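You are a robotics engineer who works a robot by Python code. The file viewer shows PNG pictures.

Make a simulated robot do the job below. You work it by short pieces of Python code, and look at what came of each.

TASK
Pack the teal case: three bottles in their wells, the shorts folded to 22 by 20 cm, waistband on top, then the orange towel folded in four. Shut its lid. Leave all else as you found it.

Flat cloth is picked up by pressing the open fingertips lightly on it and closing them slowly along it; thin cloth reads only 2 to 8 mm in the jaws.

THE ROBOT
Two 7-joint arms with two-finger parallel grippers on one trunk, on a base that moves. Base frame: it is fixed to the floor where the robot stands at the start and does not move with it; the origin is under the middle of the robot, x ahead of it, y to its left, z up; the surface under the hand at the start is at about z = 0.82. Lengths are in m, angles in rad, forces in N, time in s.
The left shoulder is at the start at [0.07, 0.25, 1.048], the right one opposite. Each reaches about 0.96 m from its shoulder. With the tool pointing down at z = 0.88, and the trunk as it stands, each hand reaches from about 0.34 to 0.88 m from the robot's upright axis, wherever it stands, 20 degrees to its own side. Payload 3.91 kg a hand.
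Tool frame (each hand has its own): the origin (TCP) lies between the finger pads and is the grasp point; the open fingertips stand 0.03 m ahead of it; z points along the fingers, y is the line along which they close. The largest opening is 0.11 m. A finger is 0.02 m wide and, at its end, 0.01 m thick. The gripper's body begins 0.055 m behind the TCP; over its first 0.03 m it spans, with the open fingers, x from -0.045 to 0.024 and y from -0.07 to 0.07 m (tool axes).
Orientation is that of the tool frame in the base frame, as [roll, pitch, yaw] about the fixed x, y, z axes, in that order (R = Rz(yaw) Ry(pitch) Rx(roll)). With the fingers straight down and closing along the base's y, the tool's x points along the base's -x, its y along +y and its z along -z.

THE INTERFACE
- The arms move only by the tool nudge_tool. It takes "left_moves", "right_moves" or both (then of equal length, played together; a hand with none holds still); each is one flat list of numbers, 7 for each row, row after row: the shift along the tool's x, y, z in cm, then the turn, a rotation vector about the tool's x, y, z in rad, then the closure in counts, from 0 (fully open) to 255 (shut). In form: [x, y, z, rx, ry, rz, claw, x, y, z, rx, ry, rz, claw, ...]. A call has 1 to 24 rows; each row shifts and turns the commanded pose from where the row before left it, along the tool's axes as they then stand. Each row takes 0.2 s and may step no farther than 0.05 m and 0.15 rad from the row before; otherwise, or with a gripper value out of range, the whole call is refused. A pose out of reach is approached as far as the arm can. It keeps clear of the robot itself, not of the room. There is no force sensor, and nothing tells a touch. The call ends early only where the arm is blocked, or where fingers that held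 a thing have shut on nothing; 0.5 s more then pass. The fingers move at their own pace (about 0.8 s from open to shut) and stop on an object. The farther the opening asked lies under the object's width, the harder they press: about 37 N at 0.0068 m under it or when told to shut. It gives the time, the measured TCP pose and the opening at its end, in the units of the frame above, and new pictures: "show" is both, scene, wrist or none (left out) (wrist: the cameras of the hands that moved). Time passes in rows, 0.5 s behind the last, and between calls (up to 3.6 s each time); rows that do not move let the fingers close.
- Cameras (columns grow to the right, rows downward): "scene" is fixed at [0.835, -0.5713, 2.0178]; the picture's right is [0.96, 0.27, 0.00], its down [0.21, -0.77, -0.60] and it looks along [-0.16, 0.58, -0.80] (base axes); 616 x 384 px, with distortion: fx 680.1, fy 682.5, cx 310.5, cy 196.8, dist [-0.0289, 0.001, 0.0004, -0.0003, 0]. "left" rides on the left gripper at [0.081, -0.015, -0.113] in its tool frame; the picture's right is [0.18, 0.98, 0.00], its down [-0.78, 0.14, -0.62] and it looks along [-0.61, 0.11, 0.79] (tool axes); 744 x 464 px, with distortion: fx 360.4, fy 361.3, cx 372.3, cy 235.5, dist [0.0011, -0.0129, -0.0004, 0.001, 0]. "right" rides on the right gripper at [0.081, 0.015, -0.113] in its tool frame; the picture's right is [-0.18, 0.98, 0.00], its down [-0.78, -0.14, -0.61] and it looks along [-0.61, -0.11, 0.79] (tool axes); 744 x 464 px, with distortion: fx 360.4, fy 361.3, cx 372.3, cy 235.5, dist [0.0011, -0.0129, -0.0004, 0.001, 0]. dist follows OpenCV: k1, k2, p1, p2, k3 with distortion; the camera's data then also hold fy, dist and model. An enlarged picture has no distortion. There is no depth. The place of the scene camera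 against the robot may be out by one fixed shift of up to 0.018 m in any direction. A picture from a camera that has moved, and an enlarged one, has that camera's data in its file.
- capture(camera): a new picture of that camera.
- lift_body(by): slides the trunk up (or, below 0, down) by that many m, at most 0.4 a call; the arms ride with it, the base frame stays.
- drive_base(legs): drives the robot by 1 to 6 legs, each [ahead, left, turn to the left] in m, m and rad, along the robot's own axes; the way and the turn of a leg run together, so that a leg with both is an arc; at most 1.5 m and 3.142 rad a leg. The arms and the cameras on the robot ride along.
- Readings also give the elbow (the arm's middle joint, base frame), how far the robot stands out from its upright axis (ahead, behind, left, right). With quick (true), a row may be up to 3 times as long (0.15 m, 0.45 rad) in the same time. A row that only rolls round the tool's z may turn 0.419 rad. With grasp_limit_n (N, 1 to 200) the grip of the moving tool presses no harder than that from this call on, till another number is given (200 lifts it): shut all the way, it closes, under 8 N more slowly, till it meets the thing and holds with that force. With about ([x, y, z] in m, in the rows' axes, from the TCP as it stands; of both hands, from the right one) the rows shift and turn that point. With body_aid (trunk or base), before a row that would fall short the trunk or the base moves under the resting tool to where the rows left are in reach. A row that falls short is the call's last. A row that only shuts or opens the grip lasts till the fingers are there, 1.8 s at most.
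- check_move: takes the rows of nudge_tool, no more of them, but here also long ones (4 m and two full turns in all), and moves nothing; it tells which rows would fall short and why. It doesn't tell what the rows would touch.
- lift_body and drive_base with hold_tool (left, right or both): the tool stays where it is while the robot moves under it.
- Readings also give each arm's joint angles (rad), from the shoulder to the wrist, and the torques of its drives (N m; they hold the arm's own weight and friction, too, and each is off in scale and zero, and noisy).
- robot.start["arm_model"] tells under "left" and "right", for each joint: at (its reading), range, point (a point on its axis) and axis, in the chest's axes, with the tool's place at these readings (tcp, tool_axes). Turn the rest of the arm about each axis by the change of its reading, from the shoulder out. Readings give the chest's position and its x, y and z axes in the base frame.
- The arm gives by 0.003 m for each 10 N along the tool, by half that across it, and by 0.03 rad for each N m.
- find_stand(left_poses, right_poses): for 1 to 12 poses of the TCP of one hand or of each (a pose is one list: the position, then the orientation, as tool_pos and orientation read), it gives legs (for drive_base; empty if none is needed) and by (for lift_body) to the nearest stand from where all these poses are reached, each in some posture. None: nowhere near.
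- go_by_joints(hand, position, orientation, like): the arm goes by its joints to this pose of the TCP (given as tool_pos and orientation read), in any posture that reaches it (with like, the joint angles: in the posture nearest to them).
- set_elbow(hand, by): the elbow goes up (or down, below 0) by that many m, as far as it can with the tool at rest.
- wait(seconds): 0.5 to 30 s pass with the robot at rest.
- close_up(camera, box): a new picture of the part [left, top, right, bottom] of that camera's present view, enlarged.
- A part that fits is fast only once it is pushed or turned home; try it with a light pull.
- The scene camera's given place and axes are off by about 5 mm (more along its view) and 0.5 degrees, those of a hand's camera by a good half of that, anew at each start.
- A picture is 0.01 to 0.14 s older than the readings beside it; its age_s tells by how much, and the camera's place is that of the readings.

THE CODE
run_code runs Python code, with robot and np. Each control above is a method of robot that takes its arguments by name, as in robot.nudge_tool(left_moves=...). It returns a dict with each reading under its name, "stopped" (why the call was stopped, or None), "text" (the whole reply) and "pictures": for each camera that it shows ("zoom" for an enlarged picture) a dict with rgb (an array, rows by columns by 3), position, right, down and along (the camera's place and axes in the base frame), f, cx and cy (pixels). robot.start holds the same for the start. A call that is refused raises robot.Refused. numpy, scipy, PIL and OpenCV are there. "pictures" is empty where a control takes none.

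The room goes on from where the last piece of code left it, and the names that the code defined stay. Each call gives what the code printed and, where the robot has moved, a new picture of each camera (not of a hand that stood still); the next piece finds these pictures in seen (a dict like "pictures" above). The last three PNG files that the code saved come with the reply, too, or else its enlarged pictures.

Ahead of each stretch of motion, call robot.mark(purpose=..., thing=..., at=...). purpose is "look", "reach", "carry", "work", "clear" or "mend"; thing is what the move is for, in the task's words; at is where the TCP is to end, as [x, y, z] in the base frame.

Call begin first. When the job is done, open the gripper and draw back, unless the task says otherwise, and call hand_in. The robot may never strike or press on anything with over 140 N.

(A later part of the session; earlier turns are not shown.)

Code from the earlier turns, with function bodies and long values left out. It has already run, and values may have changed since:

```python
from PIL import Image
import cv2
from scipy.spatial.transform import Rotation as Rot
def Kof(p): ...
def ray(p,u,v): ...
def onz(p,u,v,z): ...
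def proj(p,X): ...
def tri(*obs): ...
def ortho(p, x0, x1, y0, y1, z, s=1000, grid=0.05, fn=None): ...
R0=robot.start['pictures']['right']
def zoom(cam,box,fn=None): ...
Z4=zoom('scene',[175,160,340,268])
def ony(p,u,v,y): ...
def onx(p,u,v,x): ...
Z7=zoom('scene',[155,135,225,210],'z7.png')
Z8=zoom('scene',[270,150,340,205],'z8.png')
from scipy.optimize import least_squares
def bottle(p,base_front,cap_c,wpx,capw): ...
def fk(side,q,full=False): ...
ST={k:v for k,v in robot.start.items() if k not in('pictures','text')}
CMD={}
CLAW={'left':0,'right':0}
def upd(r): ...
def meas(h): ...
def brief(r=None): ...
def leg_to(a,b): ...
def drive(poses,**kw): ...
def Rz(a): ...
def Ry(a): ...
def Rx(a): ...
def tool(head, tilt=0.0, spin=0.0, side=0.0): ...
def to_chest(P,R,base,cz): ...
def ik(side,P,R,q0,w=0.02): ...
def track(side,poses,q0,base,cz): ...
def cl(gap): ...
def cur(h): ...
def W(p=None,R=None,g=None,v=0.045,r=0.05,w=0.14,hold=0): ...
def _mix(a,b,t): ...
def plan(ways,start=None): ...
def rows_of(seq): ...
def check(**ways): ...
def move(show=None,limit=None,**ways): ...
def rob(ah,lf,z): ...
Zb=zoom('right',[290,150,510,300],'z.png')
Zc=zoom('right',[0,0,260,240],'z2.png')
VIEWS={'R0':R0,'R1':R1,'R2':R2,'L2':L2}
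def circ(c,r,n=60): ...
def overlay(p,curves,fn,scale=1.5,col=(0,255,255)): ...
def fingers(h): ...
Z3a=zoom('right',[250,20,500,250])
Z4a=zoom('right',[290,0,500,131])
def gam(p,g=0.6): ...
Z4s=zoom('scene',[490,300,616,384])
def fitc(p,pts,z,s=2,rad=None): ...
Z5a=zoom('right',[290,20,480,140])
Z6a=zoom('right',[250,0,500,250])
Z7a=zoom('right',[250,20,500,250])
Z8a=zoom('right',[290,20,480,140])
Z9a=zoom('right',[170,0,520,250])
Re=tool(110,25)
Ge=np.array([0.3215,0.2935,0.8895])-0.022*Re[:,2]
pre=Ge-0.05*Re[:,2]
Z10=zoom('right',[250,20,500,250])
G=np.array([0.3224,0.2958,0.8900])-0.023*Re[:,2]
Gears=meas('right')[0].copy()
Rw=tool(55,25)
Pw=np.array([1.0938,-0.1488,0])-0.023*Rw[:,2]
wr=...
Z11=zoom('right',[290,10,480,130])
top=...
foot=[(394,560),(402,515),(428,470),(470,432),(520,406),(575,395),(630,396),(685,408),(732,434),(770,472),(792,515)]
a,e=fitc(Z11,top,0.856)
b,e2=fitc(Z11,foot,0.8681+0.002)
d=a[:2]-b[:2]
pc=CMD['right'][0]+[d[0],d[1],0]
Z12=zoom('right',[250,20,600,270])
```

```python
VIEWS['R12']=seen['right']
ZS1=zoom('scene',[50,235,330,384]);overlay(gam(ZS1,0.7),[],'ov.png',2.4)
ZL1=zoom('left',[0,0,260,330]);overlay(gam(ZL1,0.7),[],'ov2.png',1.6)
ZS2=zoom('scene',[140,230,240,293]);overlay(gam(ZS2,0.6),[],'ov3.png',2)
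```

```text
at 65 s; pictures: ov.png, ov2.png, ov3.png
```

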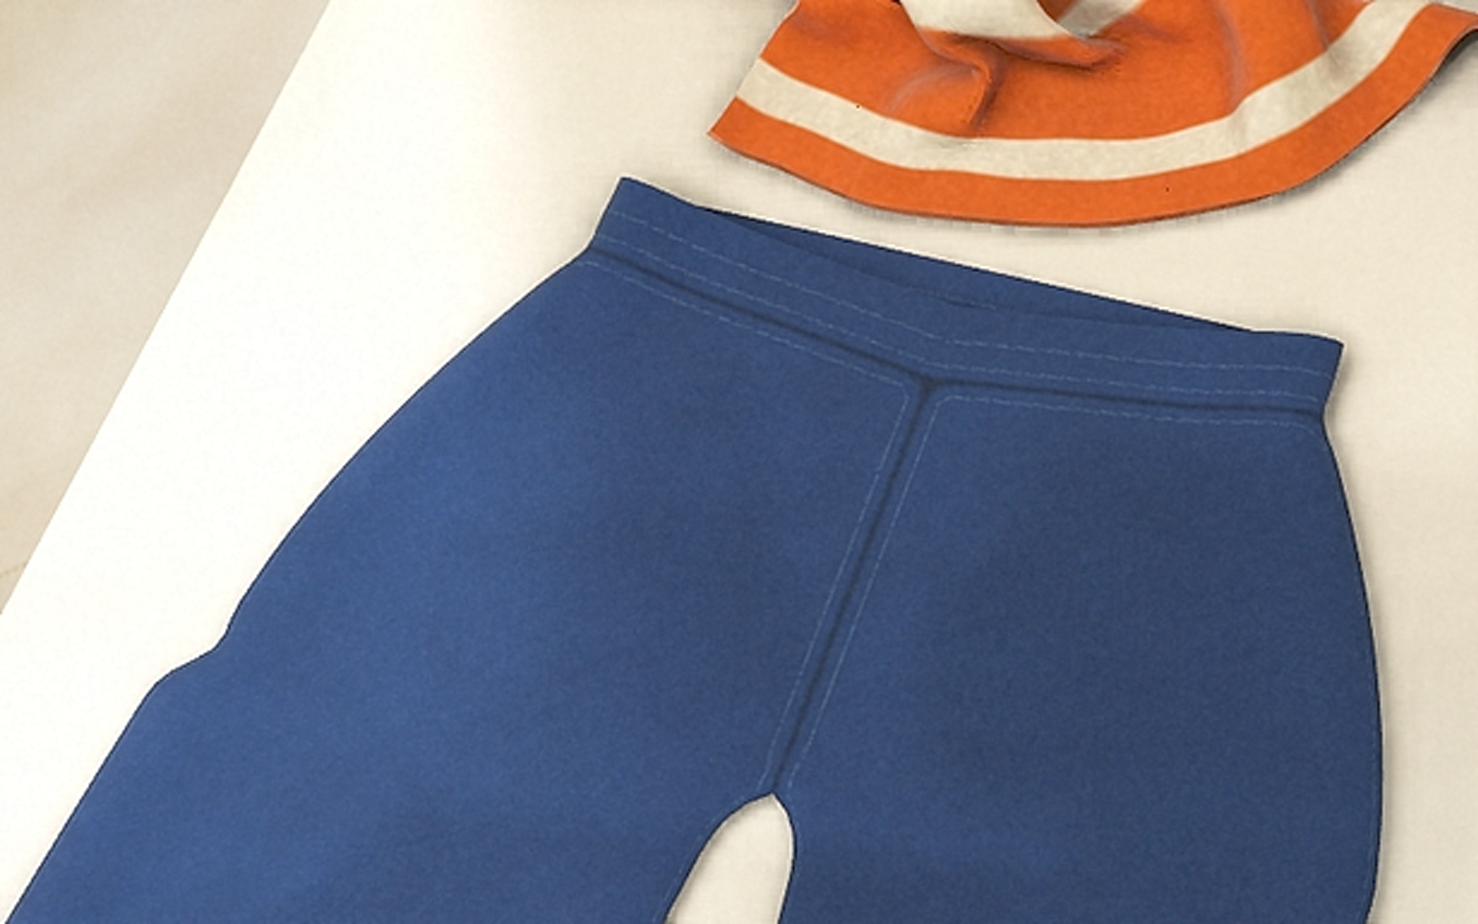

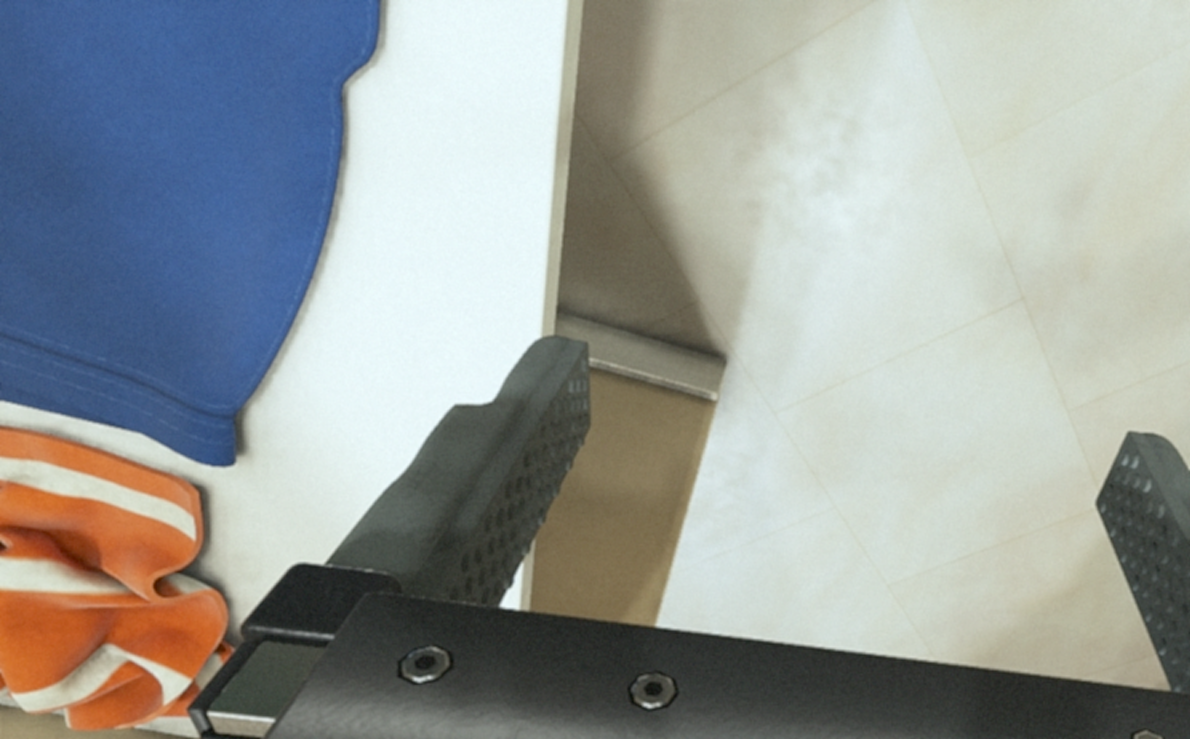

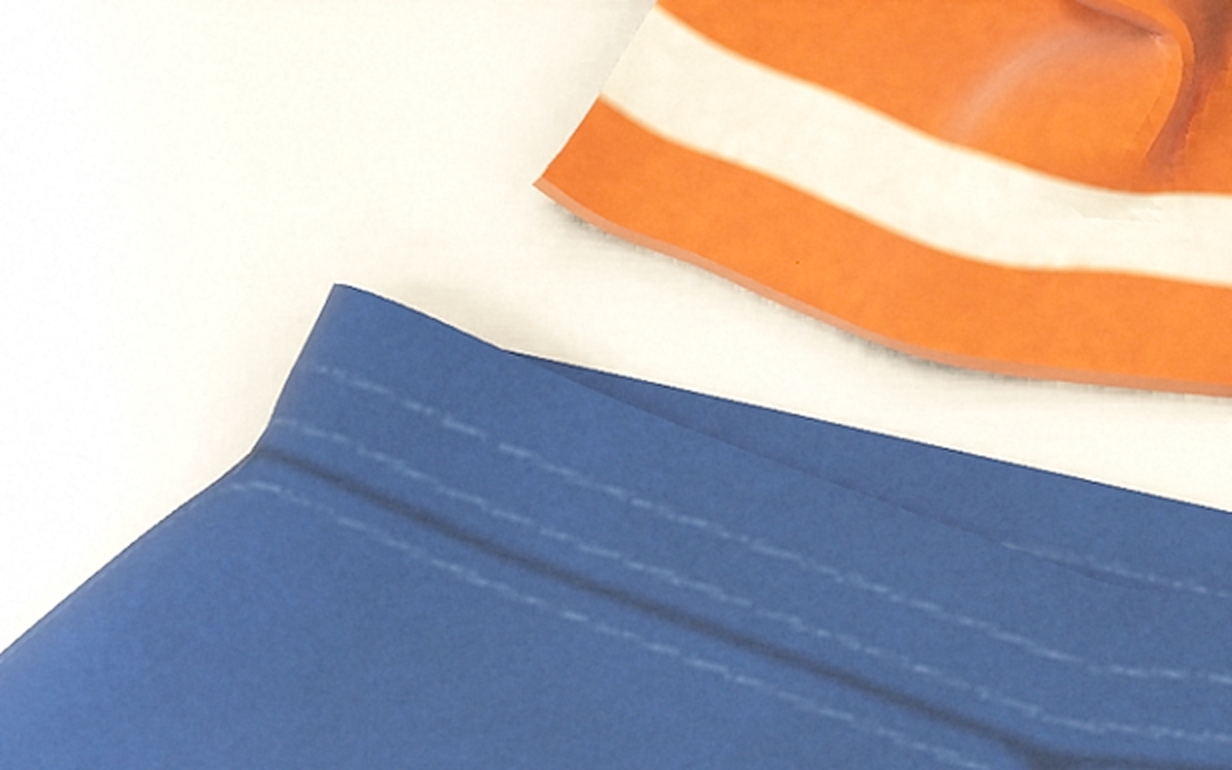

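```python
def px(u,v,s): return ((u+.5)/s-.5,(v+.5)/s-.5)
OBS=[ # name, cam type, picture, pixel
('sunA','r',Z4a,px(1189,180,2)),('sunA','r',Z5a,px(1285,430,2)),('sunA','r',Zc,(117.5,340)),('sunA','r',Z6a,px(817,313,1.5)),('sunA','r',Z9a,px(1062,516,1.5)),('sunA','r',Z12,px(985,513,1.5)),('sunA','s',Z4s,px(347,415,2)),
('sunB','r',Z4a,px(1021,309,2)),('sunB','r',Z5a,px(1087,570,2)),('sunB','r',Zc,(100,343)),('sunB','r',Z6a,px(733,364,1.5)),('sunB','r',Z9a,px(990,553,1.5)),('sunB','r',Z12,px(916,540,1.5)),('sunB','s',Z4s,px(440,435,2)),
('sunC','r',Z5a,px(687,20,2)),('sunC','r',Z6a,px(571,155,1.5)),('sunC','r',Z8a,px(1243,687,2)),('sunC','r',Z9a,px(882,426,1.5)),('sunC','r',Z12,px(834,470,1.5)),('sunC','s',Z4s,px(422,681,2)),('sunC','r',Zc,(61,289)),
('hairA','r',Z8a,px(1293,345,2)),('hairA','r',Z9a,px(906,300,1.5)),('hairA','r',Z12,px(869,397,1.5)),('hairA','r',Zc,(62,261)),
('earsA','r',Z11,px(1310,237,2)),('earsA','r',Z12,px(700,225,1.5)),
('tcorn','r',Z10,px(1301,492,2)),('tcorn','s',Z7,(132,14)),
('towR','r',Zb,(73,291)),('towR','s',Z4,px(1156,447,2)),
('towL','r',Zb,(520,97)),('towL','s',ZS2,px(534,183,2)),
('crotch','r',Zc,(736,67)),('crotch','s',ZS1,px(773,792,2.4)),
('waistR','r',Zb,(60,77)),('waistR','s',ZS1,px(1343,343,2.4)),
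('waistL','r',Zb,(568,54)),('waistL','s',ZS2,px(335,284,2)),
('capS','r',Z3a,px(740,558,2)),('capS','r',Zb,(623,357)),('capS','s',Z7,(228,159)),
('capE','r',Z3a,px(570,843,2)),('capE','r',Z10,px(742,570,2)),('capE','s',Z7,(347,54)),
('capH','r',Z7a,px(728,564,2)),('capH','s',Z8,(291,93)),
]
def corr(p,x):
    A=np.stack([p['right'],p['down'],p['along']],1);q=dict(p)
    q['position']=np.array(p['position'])+A@x[:3];B=A@Rot.from_rotvec(x[3:6]).as_matrix()
    q['right'],q['down'],q['along']=B[:,0],B[:,1],B[:,2];return q
names=sorted({o[0] for o in OBS})
X0=[]
for n in names:
    o=[o for o in OBS if o[0]==n and o[1]=='r'][0];X0.append(onz(o[2],*o[3],0.9 if n.startswith('cap') else 0.856 if n[:3] in('sun','hai','ear') else 0.823))
ZP=dict(tcorn=(0.82,0.002),crotch=(0.824,0.003),towL=(0.825,0.004),towR=(0.827,0.005),waistR=(0.83,0.004),waistL=(0.83,0.004))
camT=dict(position=np.array([0.081,0.015,-0.113]))
Rt=meas('right')[1];pt=meas('right')[0];fp=np.array(seen['right']['position'])
tipM=pt+Rt@[0.01,0,0.03]; obs_mid=proj(Z12,tipM)[0]+[ (22/1448*Z12['f']),0]
def res(x):
    X=x[12:].reshape(-1,3);o=[]
    for n,t,p,uv in OBS:
        q=corr(p,x[:6] if t=='r' else x[6:12]);P=X[names.index(n)];dist=np.linalg.norm(P-q['position'])
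        o+=list((proj(q,P)[0]-uv)/p['f']*dist/(0.001+0.001*dist))
    o.append((proj(corr(Z12,x[:6]),tipM)[0]-obs_mid)[0]/Z12['f']*0.16/0.0005)
    for n,(z,s) in ZP.items(): o.append((X[names.index(n)][2]-z)/s)
    return np.r_[o,x[:3]/0.002,x[3:6]/0.004,x[6:9]/0.012,x[9:12]/0.007]
s=least_squares(res,np.r_[np.zeros(12),np.ravel(X0)],x_scale=0.01)
CR=s.x[:6];CS=s.x[6:12];print(np.round(CR,4),np.round(CS,4),s.cost,np.abs(s.fun).max())
for n,X in zip(names,s.x[12:].reshape(-1,3)):print(n,np.round(X,4))
cs=lambda p:corr(p,CS); cr=lambda p:corr(p,CR)
_=ortho(cs(ZS1),0.15,0.8,-0.3,0.2,0.825,s=2000,fn='o1.png')
_=ortho(cr(R0),0.15,0.8,-0.38,0.12,0.825,s=2000,fn='o2.png')
```

```text
[-0.0027  0.0008  0.0006 -0.0006  0.0032  0.0041] [-0.0136  0.0086  0.0043  0.     -0.004   0.0145] 7.949295818870265 2.073667614768481
capE [0.3215 0.2967 0.8996]
capH [0.5602 0.2904 0.9174]
capS [0.3023 0.2183 0.915 ]
crotch [ 0.4778 -0.1591  0.8238]
earsA [ 1.0506 -0.1226  0.8562]
hairA [ 1.0502 -0.0513  0.8556]
sunA [1.0497 0.0244 0.8554]
sunB [1.0678 0.0253 0.8545]
sunC [ 1.0683 -0.0273  0.8545]
tcorn [0.1812 0.357  0.8201]
towL [0.3573 0.09   0.8255]
towR [0.6443 0.2204 0.8276]
waistL [0.3335 0.0608 0.8301]
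waistR [0.6242 0.0604 0.8295]
at 65 s; pictures: o1.png, o2.png
```

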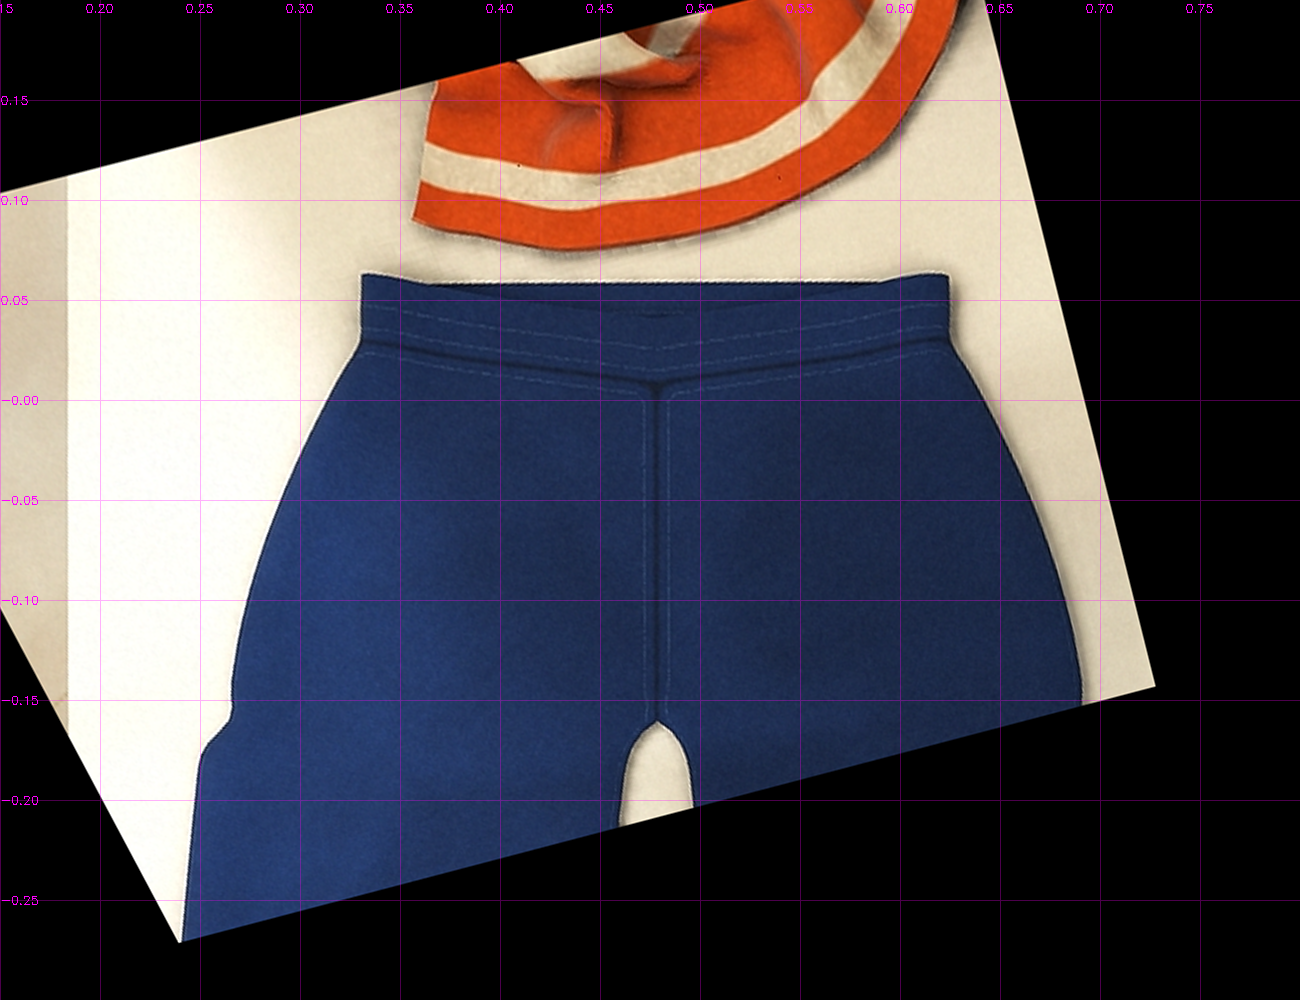

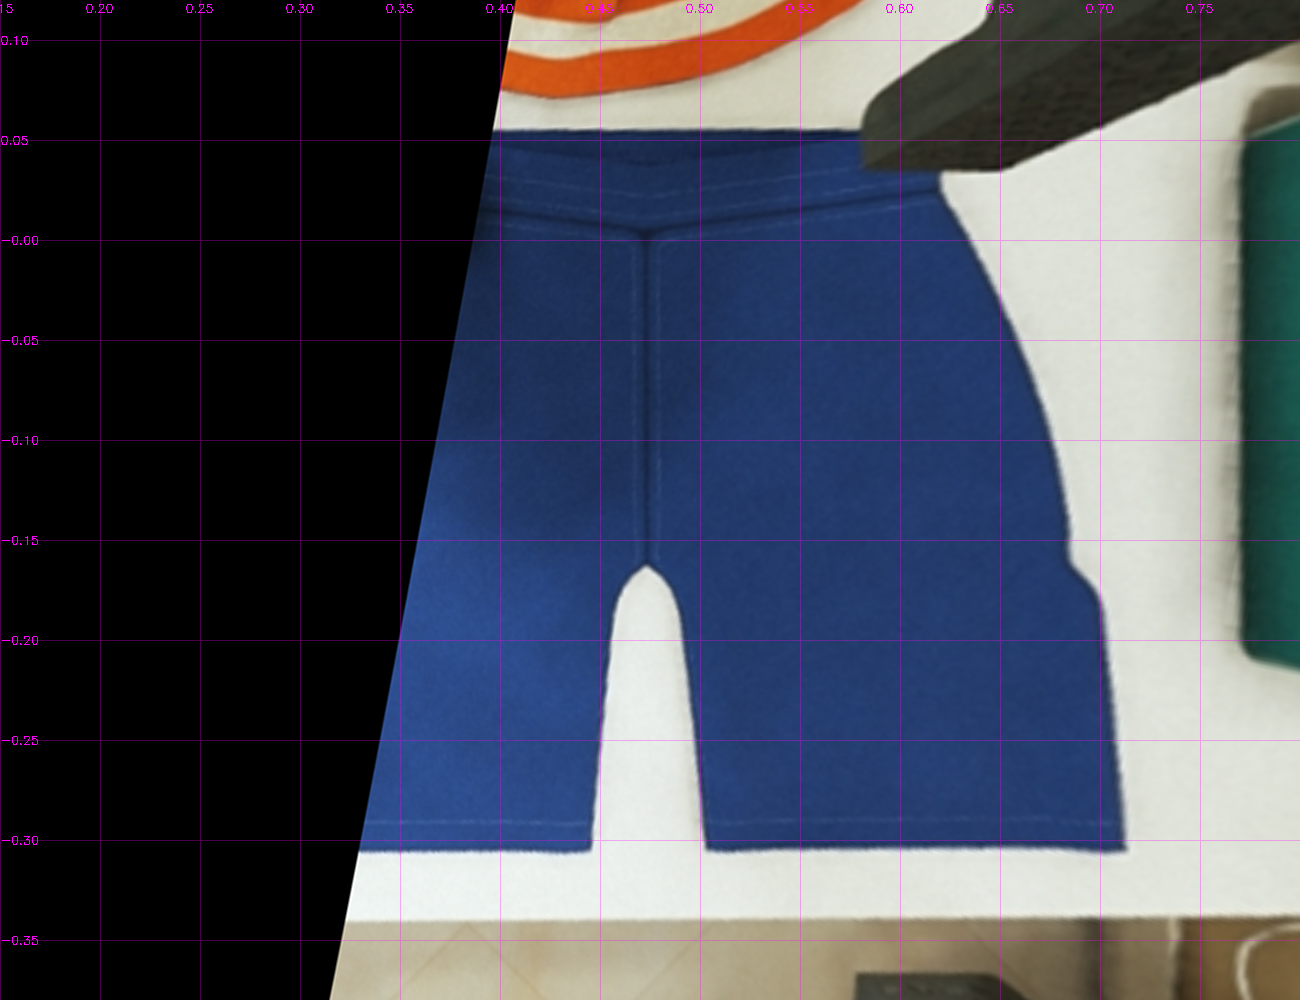

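```python
def segd(a,b,c,d):
    t=np.linspace(0,1,15)[:,None];P=a+(b-a)*t;Q=c+(d-c)*t
    return np.linalg.norm(P[:,None]-Q[None],axis=2).min()
def armpts(side,q):
    P,A,pts=fk(side,q,True);return [pts[1],pts[3],pts[5],P]
def armdist(ql,qr):
    a=armpts('left',ql);b=armpts('right',qr)
    return min(segd(a[i],a[i+1],b[j],b[j+1]) for i in range(3) for j in range(3))
def tcp(tip,R): return np.array(tip,float)-0.03*R[:,2]
def fold1(th,ft=0.,endt=15.):
    o={}
    for h,rad,y,hd,t in(('left',0.116,0.04,90,ft),('right',0.208,-0.28,270,0)):
        R=Ry(np.radians(endt)*th/np.pi)@tool(hd,t)
        o[h]=(tcp([0.478-rad*np.cos(th),y,0.825+0.8*rad*np.sin(th)],R),R)
    return o
ql0=[1.44,0.6,-1.65,1.4,1.49,-1.42,0.91];qr0=[1.5,0.3,-1.6,1.9,-1.6,1.5,-0.4]
for bx,by,bh,cz,ft in [(0.47,-0.63,85,1.11,0),(0.45,-0.63,85,1.11,0),(0.45,-0.62,90,1.11,0),(0.43,-0.63,85,1.11,10),(0.43,-0.63,85,1.2,15),(0.41,-0.63,80,1.11,0),(0.41,-0.63,80,1.18,10),(0.38,-0.63,75,1.11,0),(0.38,-0.63,75,1.18,10),(0.33,-0.63,68,1.15,10)]:
    base=(bx,by,np.radians(bh));ql,qr=np.array(ql0),np.array(qr0);o=[]
    for th in np.linspace(0,np.pi,5):
        f=fold1(th,ft);ql,e1,m1,_=ik('left',*to_chest(*f['left'],base,cz),ql);qr,e2,m2,_=ik('right',*to_chest(*f['right'],base,cz),qr)
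        o.append((m1,m2,armdist(ql,qr),max(e1,e2)))
    o=np.array(o);print((bx,by,bh,cz,ft),'marg L %.2f R %.2f armdist %.3f err %.3f'%(o[:,0].min(),o[:,1].min(),o[:,2].min(),o[:,3].max()),np.round(ql,2))
```

```text
(0.47, -0.63, 85, 1.11, 0) marg L 0.25 R 0.10 armdist 0.156 err 0.000 [ 1.53 -0.15 -1.74  0.83  1.52 -1.65  1.07]
(0.45, -0.63, 85, 1.11, 0) marg L 0.19 R 0.09 armdist 0.164 err 0.000 [ 1.51 -0.21 -1.71  0.73  1.5  -1.67  1.04]
(0.45, -0.62, 90, 1.11, 0) marg L 0.05 R 0.00 armdist 0.167 err 0.000 [ 1.48 -0.36 -1.67  0.61  1.43 -1.68  0.97]
(0.43, -0.63, 85, 1.11, 10) marg L 0.20 R 0.08 armdist 0.183 err 0.000 [ 1.51 -0.21 -1.71  0.87  1.35 -1.6   1.15]
(0.43, -0.63, 85, 1.2, 15) marg L 0.19 R 0.08 armdist 0.195 err 0.000 [ 1.32 -0.21 -1.65  0.85  1.06 -1.53  1.18]
(0.41, -0.63, 80, 1.11, 0) marg L 0.21 R 0.15 armdist 0.178 err 0.000 [ 1.51 -0.19 -1.71  0.71  1.51 -1.67  1.07]
(0.41, -0.63, 80, 1.18, 10) marg L 0.25 R 0.14 armdist 0.200 err 0.000 [ 1.38 -0.15 -1.69  0.85  1.23 -1.56  1.19]
(0.38, -0.63, 75, 1.11, 0) marg L 0.27 R 0.17 armdist 0.186 err 0.000 [ 1.52 -0.13 -1.72  0.72  1.53 -1.67  1.12]
(0.38, -0.63, 75, 1.18, 10) marg L 0.30 R 0.18 armdist 0.208 err 0.000 [ 1.39 -0.1  -1.7   0.85  1.26 -1.56  1.23]
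(0.33, -0.63, 68, 1.15, 10) marg L 0.36 R 0.19 armdist 0.214 err 0.000 [ 1.46 -0.04 -1.73  0.86  1.34 -1.59  1.29]
at 65 s; pictures: none, as the robot has not moved
```

```python
pc=CMD['right'][0]
robot.mark(purpose='clear',thing='EARS bottle',at=[1.07,-0.17,1.0])
wr=[W(pc+[0,0,-0.001],g=0.036,r=0,hold=2),W(pc+[-0.012,-0.018,0.085],Rw,v=0.03,r=0.04),W([0.85,-0.14,1.05],tool(115,8),r=0.15),W([0.56,-0.10,1.06],tool(190,0),g=0.042)]
check(right=wr)
r=move(right=wr)
robot.mark(purpose='reach',thing='shorts',at=[0.26,-0.28,0.85])
r=drive([(0.365,-0.63,np.radians(73))]);brief()
```

```text
24 rows; right hand would fall short: row 16, 17, 18, 19, 20, 21, 22, 23, 24 (row 16: joint 7 at its end (1 is at the shoulder); short by 0.027 m and 0.122 rad; another posture of the arm reaches the last pose; with body_aid the robot looks for a place from which the rows are in reach)
STOP at row 24 of 24 off
time: 70.1
left_tool_pos: [0.0534, -0.2069, 1.081]
left_orientation: [-3.141, -0.004, -1.443]
left_finger_gap: 0.11
left_joint angles: [-0.438, 2.114, 0.75, 2.21, 2.107, -1.468, 0.922]
left_joint torques: [12.32, 11.07, 6.9, -4.38, -0.01, 0.09, -0.05]
left_elbow: [-0.1979, -0.4801, 1.2999]
right_tool_pos: [0.813, -0.1371, 1.05]
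right_orientation: [-3.112, 0.136, -0.963]
right_finger_gap: 0.0362
right_joint angles: [2.738, 1.66, -2.274, 2.206, -1.405, 1.857, -3.007]
right_joint torques: [8.28, -15.33, 12.47, -1.37, -0.19, -0.34, 0.2]
right_elbow: [1.04, -0.422, 1.0849]
right hand out of reach, approached as far as the arm can: row 16 (row 16: joint 7 at its end (1 is at the shoulder); short by 0.027 m and 0.122 rad)
right joints allow a turn about the tool's z of: [5.934, 0.0]
trunk travel left (down, up): [-0.543, 0.397]
robot x, y, heading: [0.405, -0.5788, 1.697]
stands out: [0.47, 0.29, 0.67, 0.72]
chest position: [0.4053, -0.5765, 1.1082]
chest axes: [[-0.129, 0.9916, -0.0021], [-0.9916, -0.129, 0.0005], [0.0002, 0.0022, 1.0]]
Traceback (most recent call last):
  File "code30", line 6, in <module>
    r=move(right=wr)
  File "code10", line 80, in move
    raise RuntimeError('stopped')
RuntimeError: stopped
at 70 s; pictures: scene, right
```

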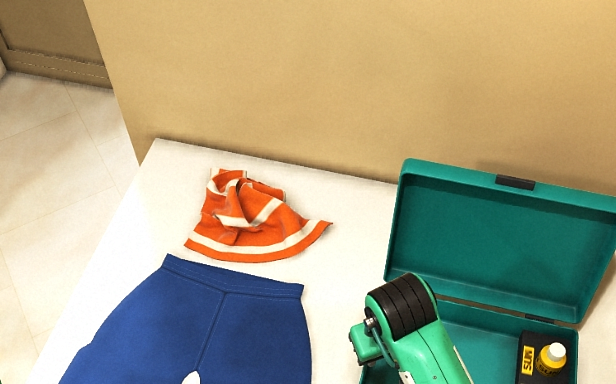

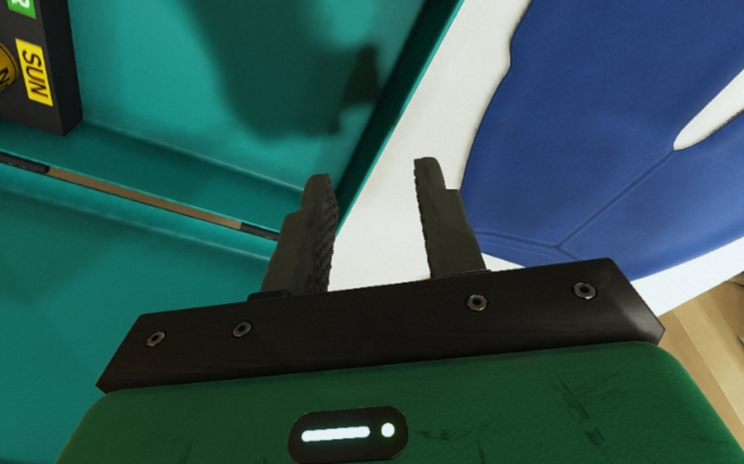

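```python
CMD.clear();CLAW['right']=cl(0.036)
def ok(verbose=True,**ways):
    P=plan(ways);n=len(next(iter(P.values())))-1
    idx=np.unique(np.round(np.linspace(0,n,min(n,24)+1)).astype(int))
    r=robot.check_move(**{h+'_moves':rows_of([P[h][i] for i in idx]) for h in P})
    good='every row is in reach' in r['text'] and 'short' not in r['text']
    if verbose or not good: print(n,'rows;',r['text'])
    return good
def go(show=None,limit=None,**ways):
    assert ok(False,**ways),'not in reach'
    return move(show=show,limit=limit,**ways)
robot.mark(purpose='reach',thing='shorts',at=[0.252,-0.28,0.85])
r=drive([(0.365,-0.63,np.radians(73))]);brief()
R90=tool(90)
wl=[W([0.28,-0.02,1.03],tool(85),g=0.05,r=0.08),W([0.344,0.04,0.90],R90,g=0.04)]
wr=[W([0.45,-0.27,1.0],tool(92),g=0.04,r=0.08),W([0.252,-0.28,0.90],R90,g=0.04)]
r=go(left=wl,right=wr)
```

```text
legs [[-0.055  0.036 -0.423]]
left [0.1992, -0.1457, 1.0806] [-3.141, -0.004, -1.869] gap 0.11 q [-0.44, 2.115, 0.75, 2.208, 2.107, -1.466, 0.92] elb [-0.1431, -0.291, 1.3002]
right [0.9198, -0.3955, 1.0497] [-3.112, 0.136, -1.389] gap 0.0362 q [2.737, 1.658, -2.272, 2.206, -1.405, 1.855, -3.007] elb [1.008, -0.749, 1.085]
t 71.9 base [0.3664, -0.6309, 1.276] chest [0.3669, -0.6279, 1.1081] out [0.47, 0.29, 0.67, 0.72] stopped None
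17 rows left [0.3421 0.0402 0.8996] err mm [-1.9  0.2 -0.4] rot [0.002 0.004 0.004] gap 0.04 q [-1.16  2.56  0.91  1.62  1.92 -1.16  1.14] elb [ 0.04 -0.13  1.23]
17 rows right [ 0.2499 -0.2796  0.8994] err mm [-2.1  0.4 -0.6] rot [-0.004 -0.002 -0.   ] gap 0.0392 q [ 2.06 -0.35 -1.89  1.78 -1.16  1.03 -1.49] elb [ 0.57 -0.28  1.28]
at 76 s; pictures: scene, right, left
```

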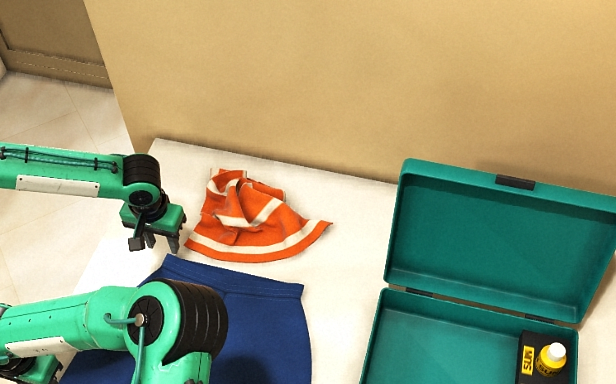

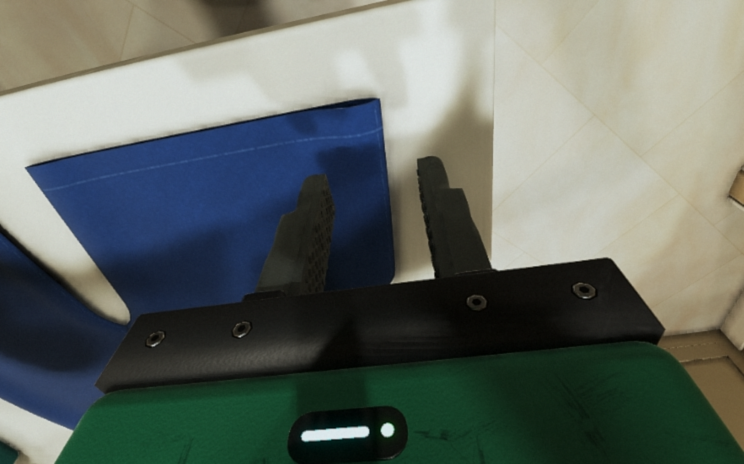

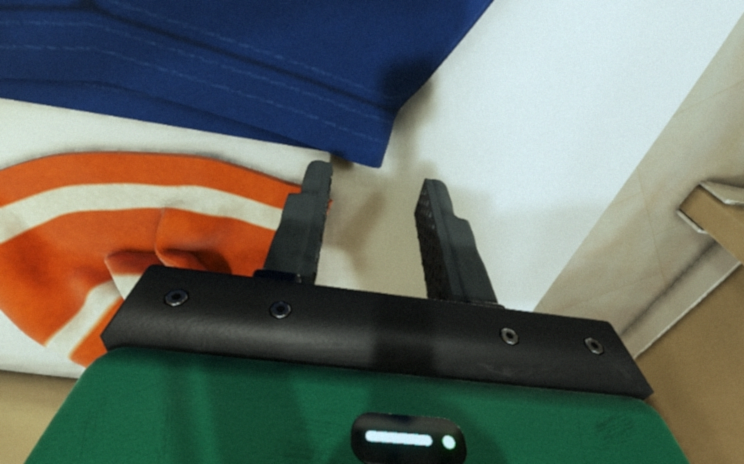

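```python
RH=seen['right'];LH=seen['left']
def arcways(n=8,zend=0.836):
    o={'left':[],'right':[]}
    for th in np.linspace(0,np.pi,n+1)[1:]:
        f=fold1(th,0,12)
        for h in o:
            p,R=f[h]
            if h=='right': R=Ry(np.radians(12)*th/np.pi)@tool(90)
            o[h].append(W(p,R,r=0.2))
    return o
ok(**arcways())
base=ST['robot x, y, heading'];cz=ST['chest position'][2];qa=np.array(ST['left_joint angles'])
for tgt,hd in (((0.10,-0.13,1.0),90),((0.03,-0.16,1.0),100),((-0.03,-0.17,1.0),110)):
    qb,e,m,_=ik('left',*to_chest(tgt,tool(hd),base,cz),np.array([1.7,1.2,-1.7,1.9,1.7,-1.5,1.3]))
    P=np.array([Rz(base[2])@fk('left',qa+(qb-qa)*t)[0]+[base[0],base[1],cz] for t in np.linspace(0,1,11)])
    print(tgt,np.round(qb,2),e,m);print(np.round(P.T,2))
```

```text
14 rows; left hand would fall short: row 1, 2, 3, 4, 5, 6, 7, 8, 9, 10, 11, 12, 13, 14 (row 1: joint 1, 2 at its end (1 is at the shoulder); short by 0.016 m and 0.017 rad; the last pose is in reach with the trunk moved by -0.2 m; with body_aid the robot looks for a place from which the rows are in reach)
(0.1, -0.13, 1.0) [ 1.72  1.46 -1.48  2.23  1.74 -1.75  1.08] 1.0040471309725534e-05 0.2554130333294271
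[[ 0.34  0.22  0.11  0.02 -0.05 -0.07 -0.07 -0.03  0.01  0.06  0.1 ]
 [ 0.03  0.06  0.05  0.02 -0.03 -0.07 -0.1  -0.11 -0.12 -0.12 -0.13]
 [ 0.9   0.98  1.04  1.07  1.07  1.05  1.02  0.99  0.98  0.98  1.  ]]
(0.03, -0.16, 1.0) [ 0.43  1.96 -0.38  2.27  1.89 -1.4   0.99] 9.342694860500313e-06 0.24330392828092728
[[ 0.34  0.28  0.22  0.17  0.12  0.08  0.05  0.03  0.02  0.02  0.03]
 [ 0.03  0.04  0.04  0.03  0.01 -0.02 -0.05 -0.08 -0.11 -0.13 -0.16]
 [ 0.9   0.94  0.97  1.    1.02  1.03  1.04  1.03  1.02  1.01  1.  ]]
(-0.03, -0.17, 1.0) [ 0.73  2.01 -0.71  2.23  1.87 -1.43  0.98] 8.479529984688386e-06 0.28800686131434317
[[ 0.34  0.27  0.2   0.14  0.08  0.03 -0.01 -0.04 -0.05 -0.04 -0.03]
 [ 0.03  0.05  0.05  0.03  0.01 -0.02 -0.05 -0.09 -0.12 -0.15 -0.17]
 [ 0.9   0.95  0.99  1.02  1.05  1.06  1.06  1.06  1.04  1.02  1.  ]]
at 76 s; pictures: scene
```

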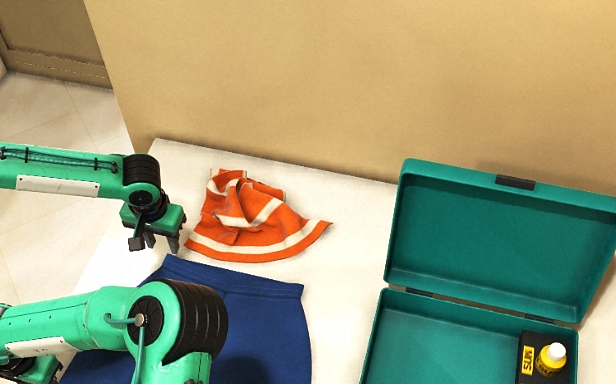

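```python
ZR=zoom('right',[260,60,500,260]);overlay(gam(cr(ZR)),fingers('right'),'ov.png',1.6)
ZL=zoom('left',[260,60,500,260]);overlay(gam(ZL),fingers('left'),'ov2.png',1.6)
print('hem outer',onz(cr(RH),380,98.5,0.826),'hem inner',onz(cr(RH),26,167,0.826),'table corner edge',onz(cr(RH),400,1,0.82),onz(cr(RH),494,100,0.82),'crotch',onz(cr(RH),131,322,0.824))
print('waist corner',onz(LH,382,167,0.83),onz(LH,399,108,0.827),'centre',onz(LH,102,45,0.824))
robot.mark(purpose='mend',thing='shorts',at=[0.344,0.04,0.885])
R90e=Rot.from_matrix(R90).as_euler('xyz').tolist()
r=upd(robot.go_by_joints(hand='left',position=[0.10,-0.11,0.99],orientation=R90e,like=[1.75,1.35,-1.55,2.15,1.72,-1.72,1.1]));CMD.pop('left',None)
brief()
```

```text
hem outer [ 0.24231174 -0.30146085  0.826     ] hem inner [ 0.44816909 -0.30164033  0.826     ] table corner edge [ 0.22654274 -0.34007579  0.82      ] [ 0.18418925 -0.2880208   0.82      ] crotch [ 0.47072487 -0.16377199  0.824     ]
waist corner [0.33362433 0.05007327 0.83      ] [0.33127755 0.01741755 0.827     ] centre [0.47533379 0.01426706 0.824     ]
left [0.0996, -0.1101, 0.9894] [3.138, 0.0, -1.569] gap 0.04 q [1.679, 1.435, -1.463, 2.199, 1.705, -1.738, 1.073] elb [-0.2089, -0.306, 1.119]
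right [0.2497, -0.2796, 0.8998] [-3.14, 0.0, -1.57] gap 0.0392 q [2.059, -0.351, -1.894, 1.787, -1.169, 1.028, -1.489] elb [0.572, -0.2759, 1.2759]
t 82.4 base [0.3664, -0.6309, 1.278] chest [0.3634, -0.6265, 1.108] out [0.48, 0.29, 0.72, 0.32] stopped None
at 82 s; pictures: scene, left, ov.png, ov2.png
```

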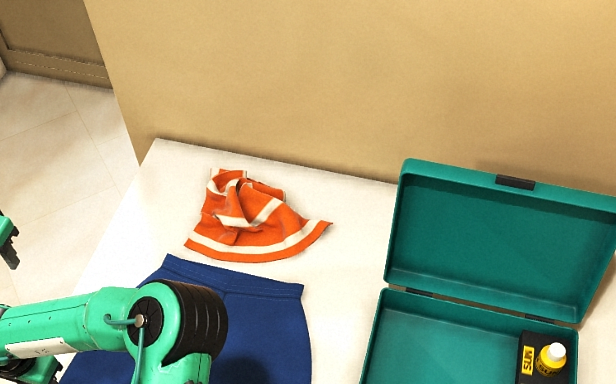

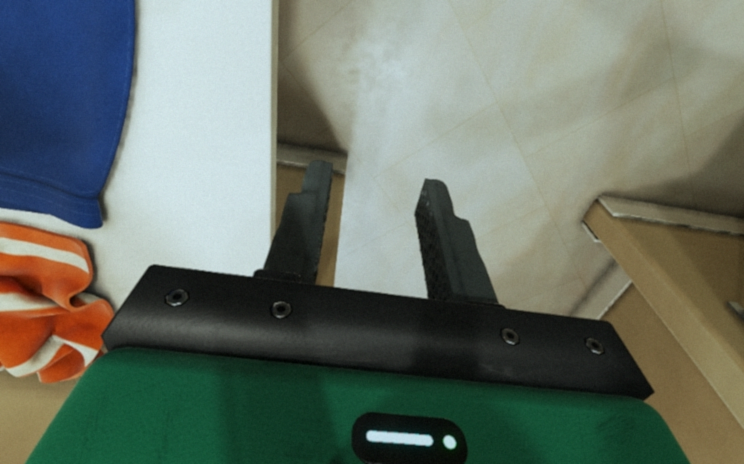

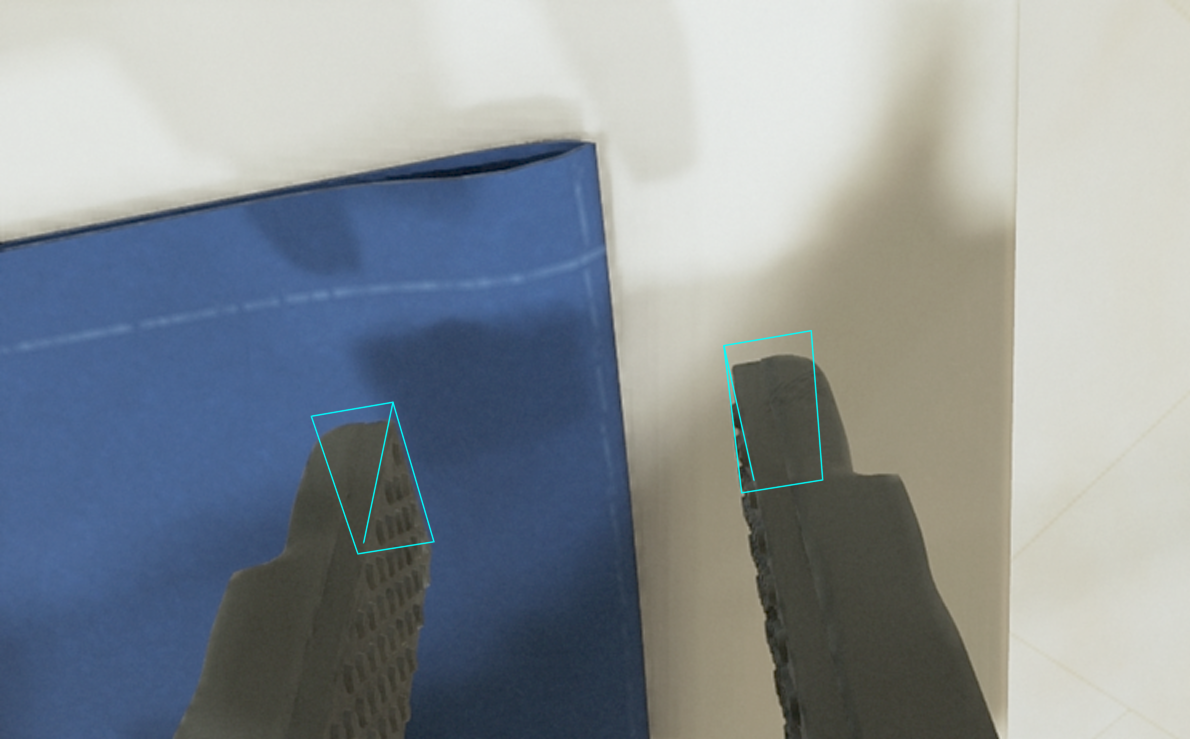

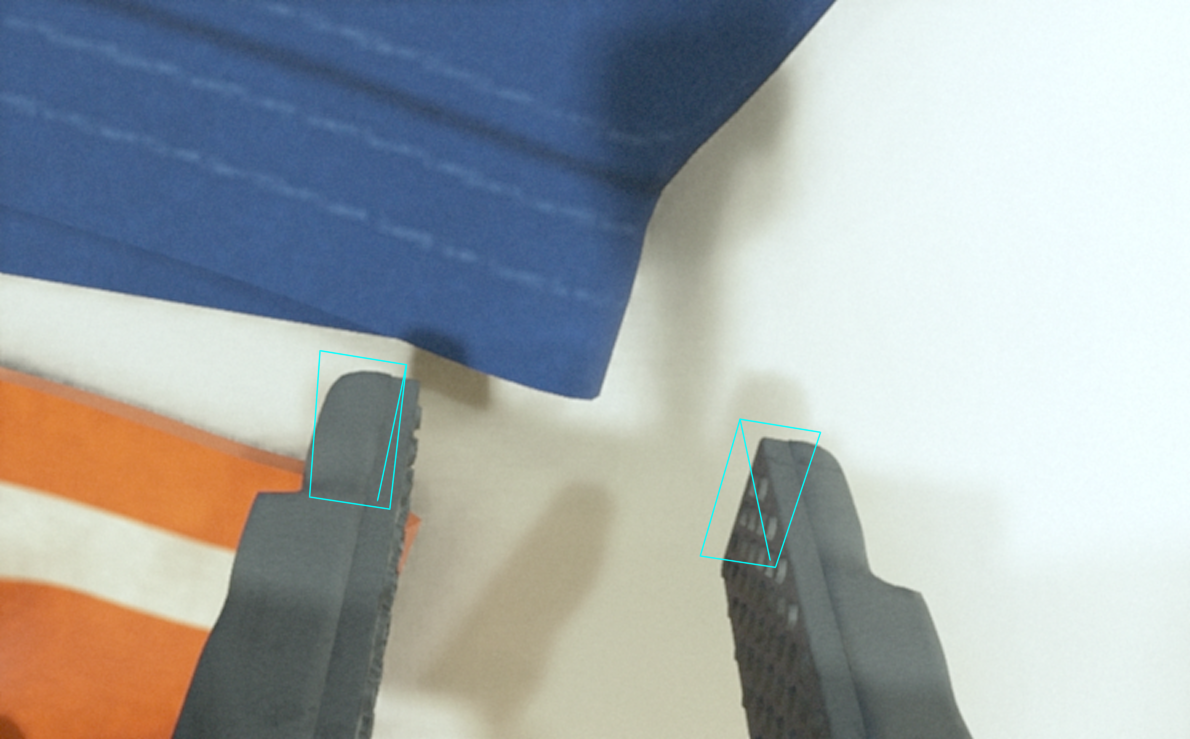

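```python
CL=np.array([-0.002,0,0,0,0,0]);cl_=lambda p:corr(p,CL)
robot.mark(purpose='reach',thing='shorts',at=[0.344,0.034,0.85])
r=go(left=[W([0.32,0.02,0.95],R90,r=0.06),W([0.346,0.034,0.885],R90,v=0.035)])
ok(**arcways())
ZL=zoom('left',[200,40,500,260]);_=ortho(gam(cl_(ZL)),0.27,0.45,-0.03,0.11,0.826,s=6000,grid=0.01,fn='o1.png')
```

```text
9 rows left [0.347  0.0342 0.8873] err mm [1.  0.2 2.3] rot [-0.003 -0.008 -0.003] gap 0.04 q [ 1.52  0.7  -1.57  1.63  1.53 -1.53  1.22] elb [ 0.01 -0.12  1.09]
14 rows; every row is in reach
at 85 s; pictures: scene, left, o1.png
```

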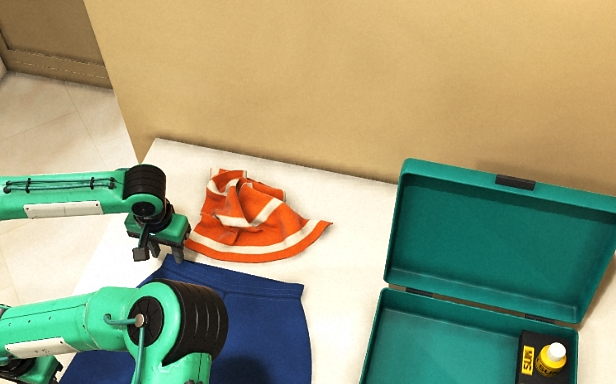

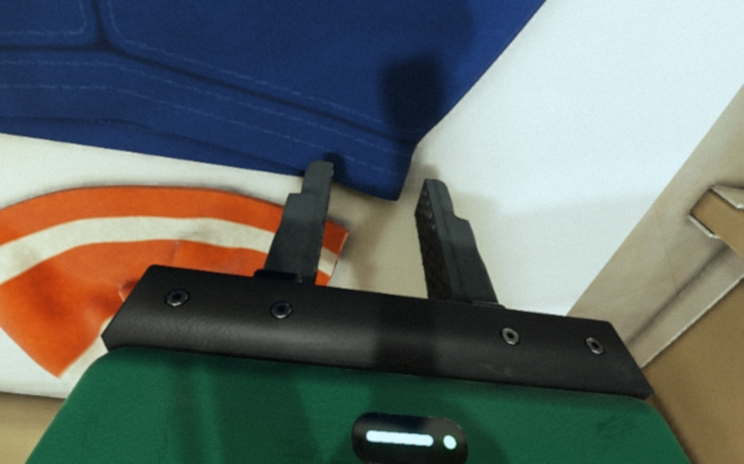

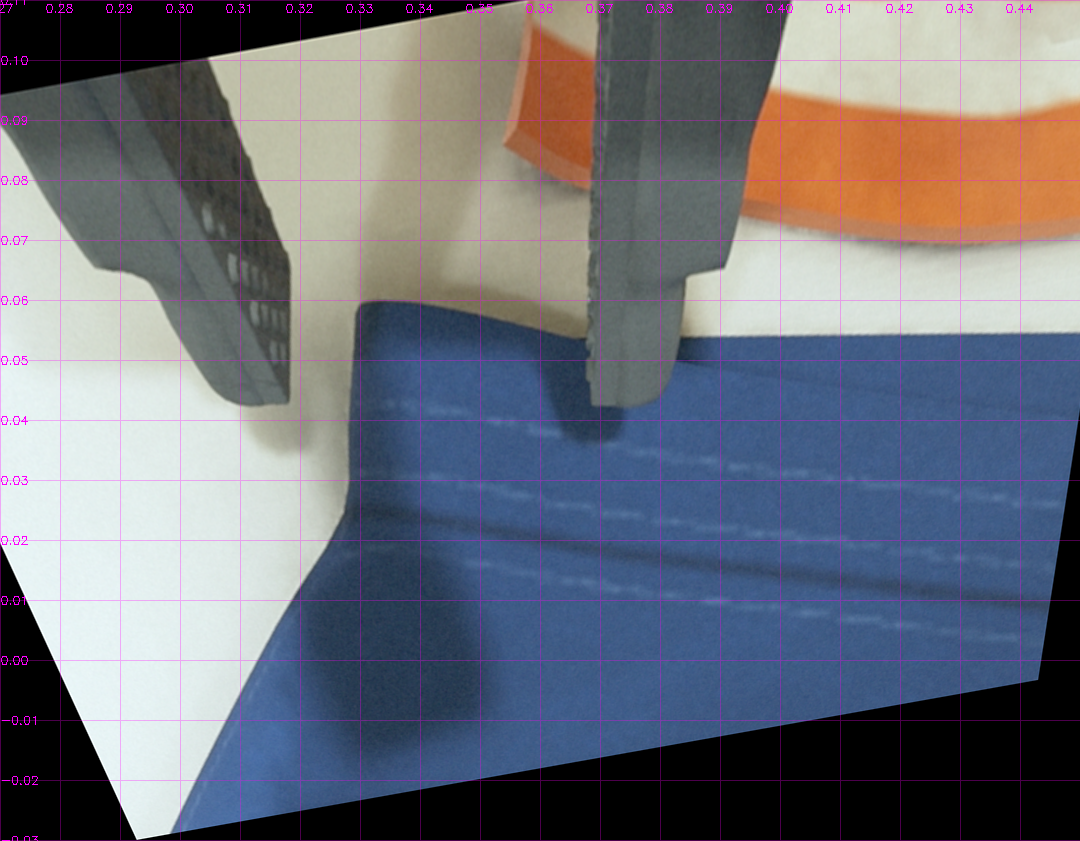

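```python
tq0={h:np.array(ST[h+'_joint torques']) for h in('left','right')}
r=go(left=[W([0.3415,0.038,0.862],R90,v=0.02,r=0.005),W([0.3415,0.038,0.848],R90,v=0.006)],right=[W([0.2565,-0.282,0.862],R90),W([0.2565,-0.282,0.848],R90)])
for h in tq0: print(h,np.round(np.array(ST[h+'_joint torques'])-tq0[h],2))
def both(box=(260,80,500,260),s=1.0,fn='b.png',hands=('left','right')):
    Z=[zoom(h,box) for h in hands]
    Image.fromarray(cv2.resize(np.hstack([gam(z,0.65)['rgb'] for z in Z]),None,fx=s,fy=s,interpolation=cv2.INTER_CUBIC)).save(fn);return Z
_=both()
```

```text
6 rows left [0.3429 0.0378 0.8528] err mm [ 1.4 -0.2  4.8] rot [-0.    -0.011 -0.003] gap 0.0398 q [ 1.47  0.7  -1.59  1.61  1.49 -1.48  1.2 ] elb [ 0.   -0.12  1.08]
6 rows right [ 0.2539 -0.2818  0.8516] err mm [-2.6  0.2  3.6] rot [ 0.002 -0.009 -0.   ] gap 0.0394 q [ 1.84 -0.34 -1.9   1.78 -1.39  1.13 -1.4 ] elb [ 0.59 -0.25  1.2 ]
left [-3.48  0.34 -1.39  0.8   0.03  0.1   0.03]
right [-1.73 -5.33 -2.47  1.52  0.08 -0.6  -0.11]
at 87 s; pictures: scene, right, left, b.png
```

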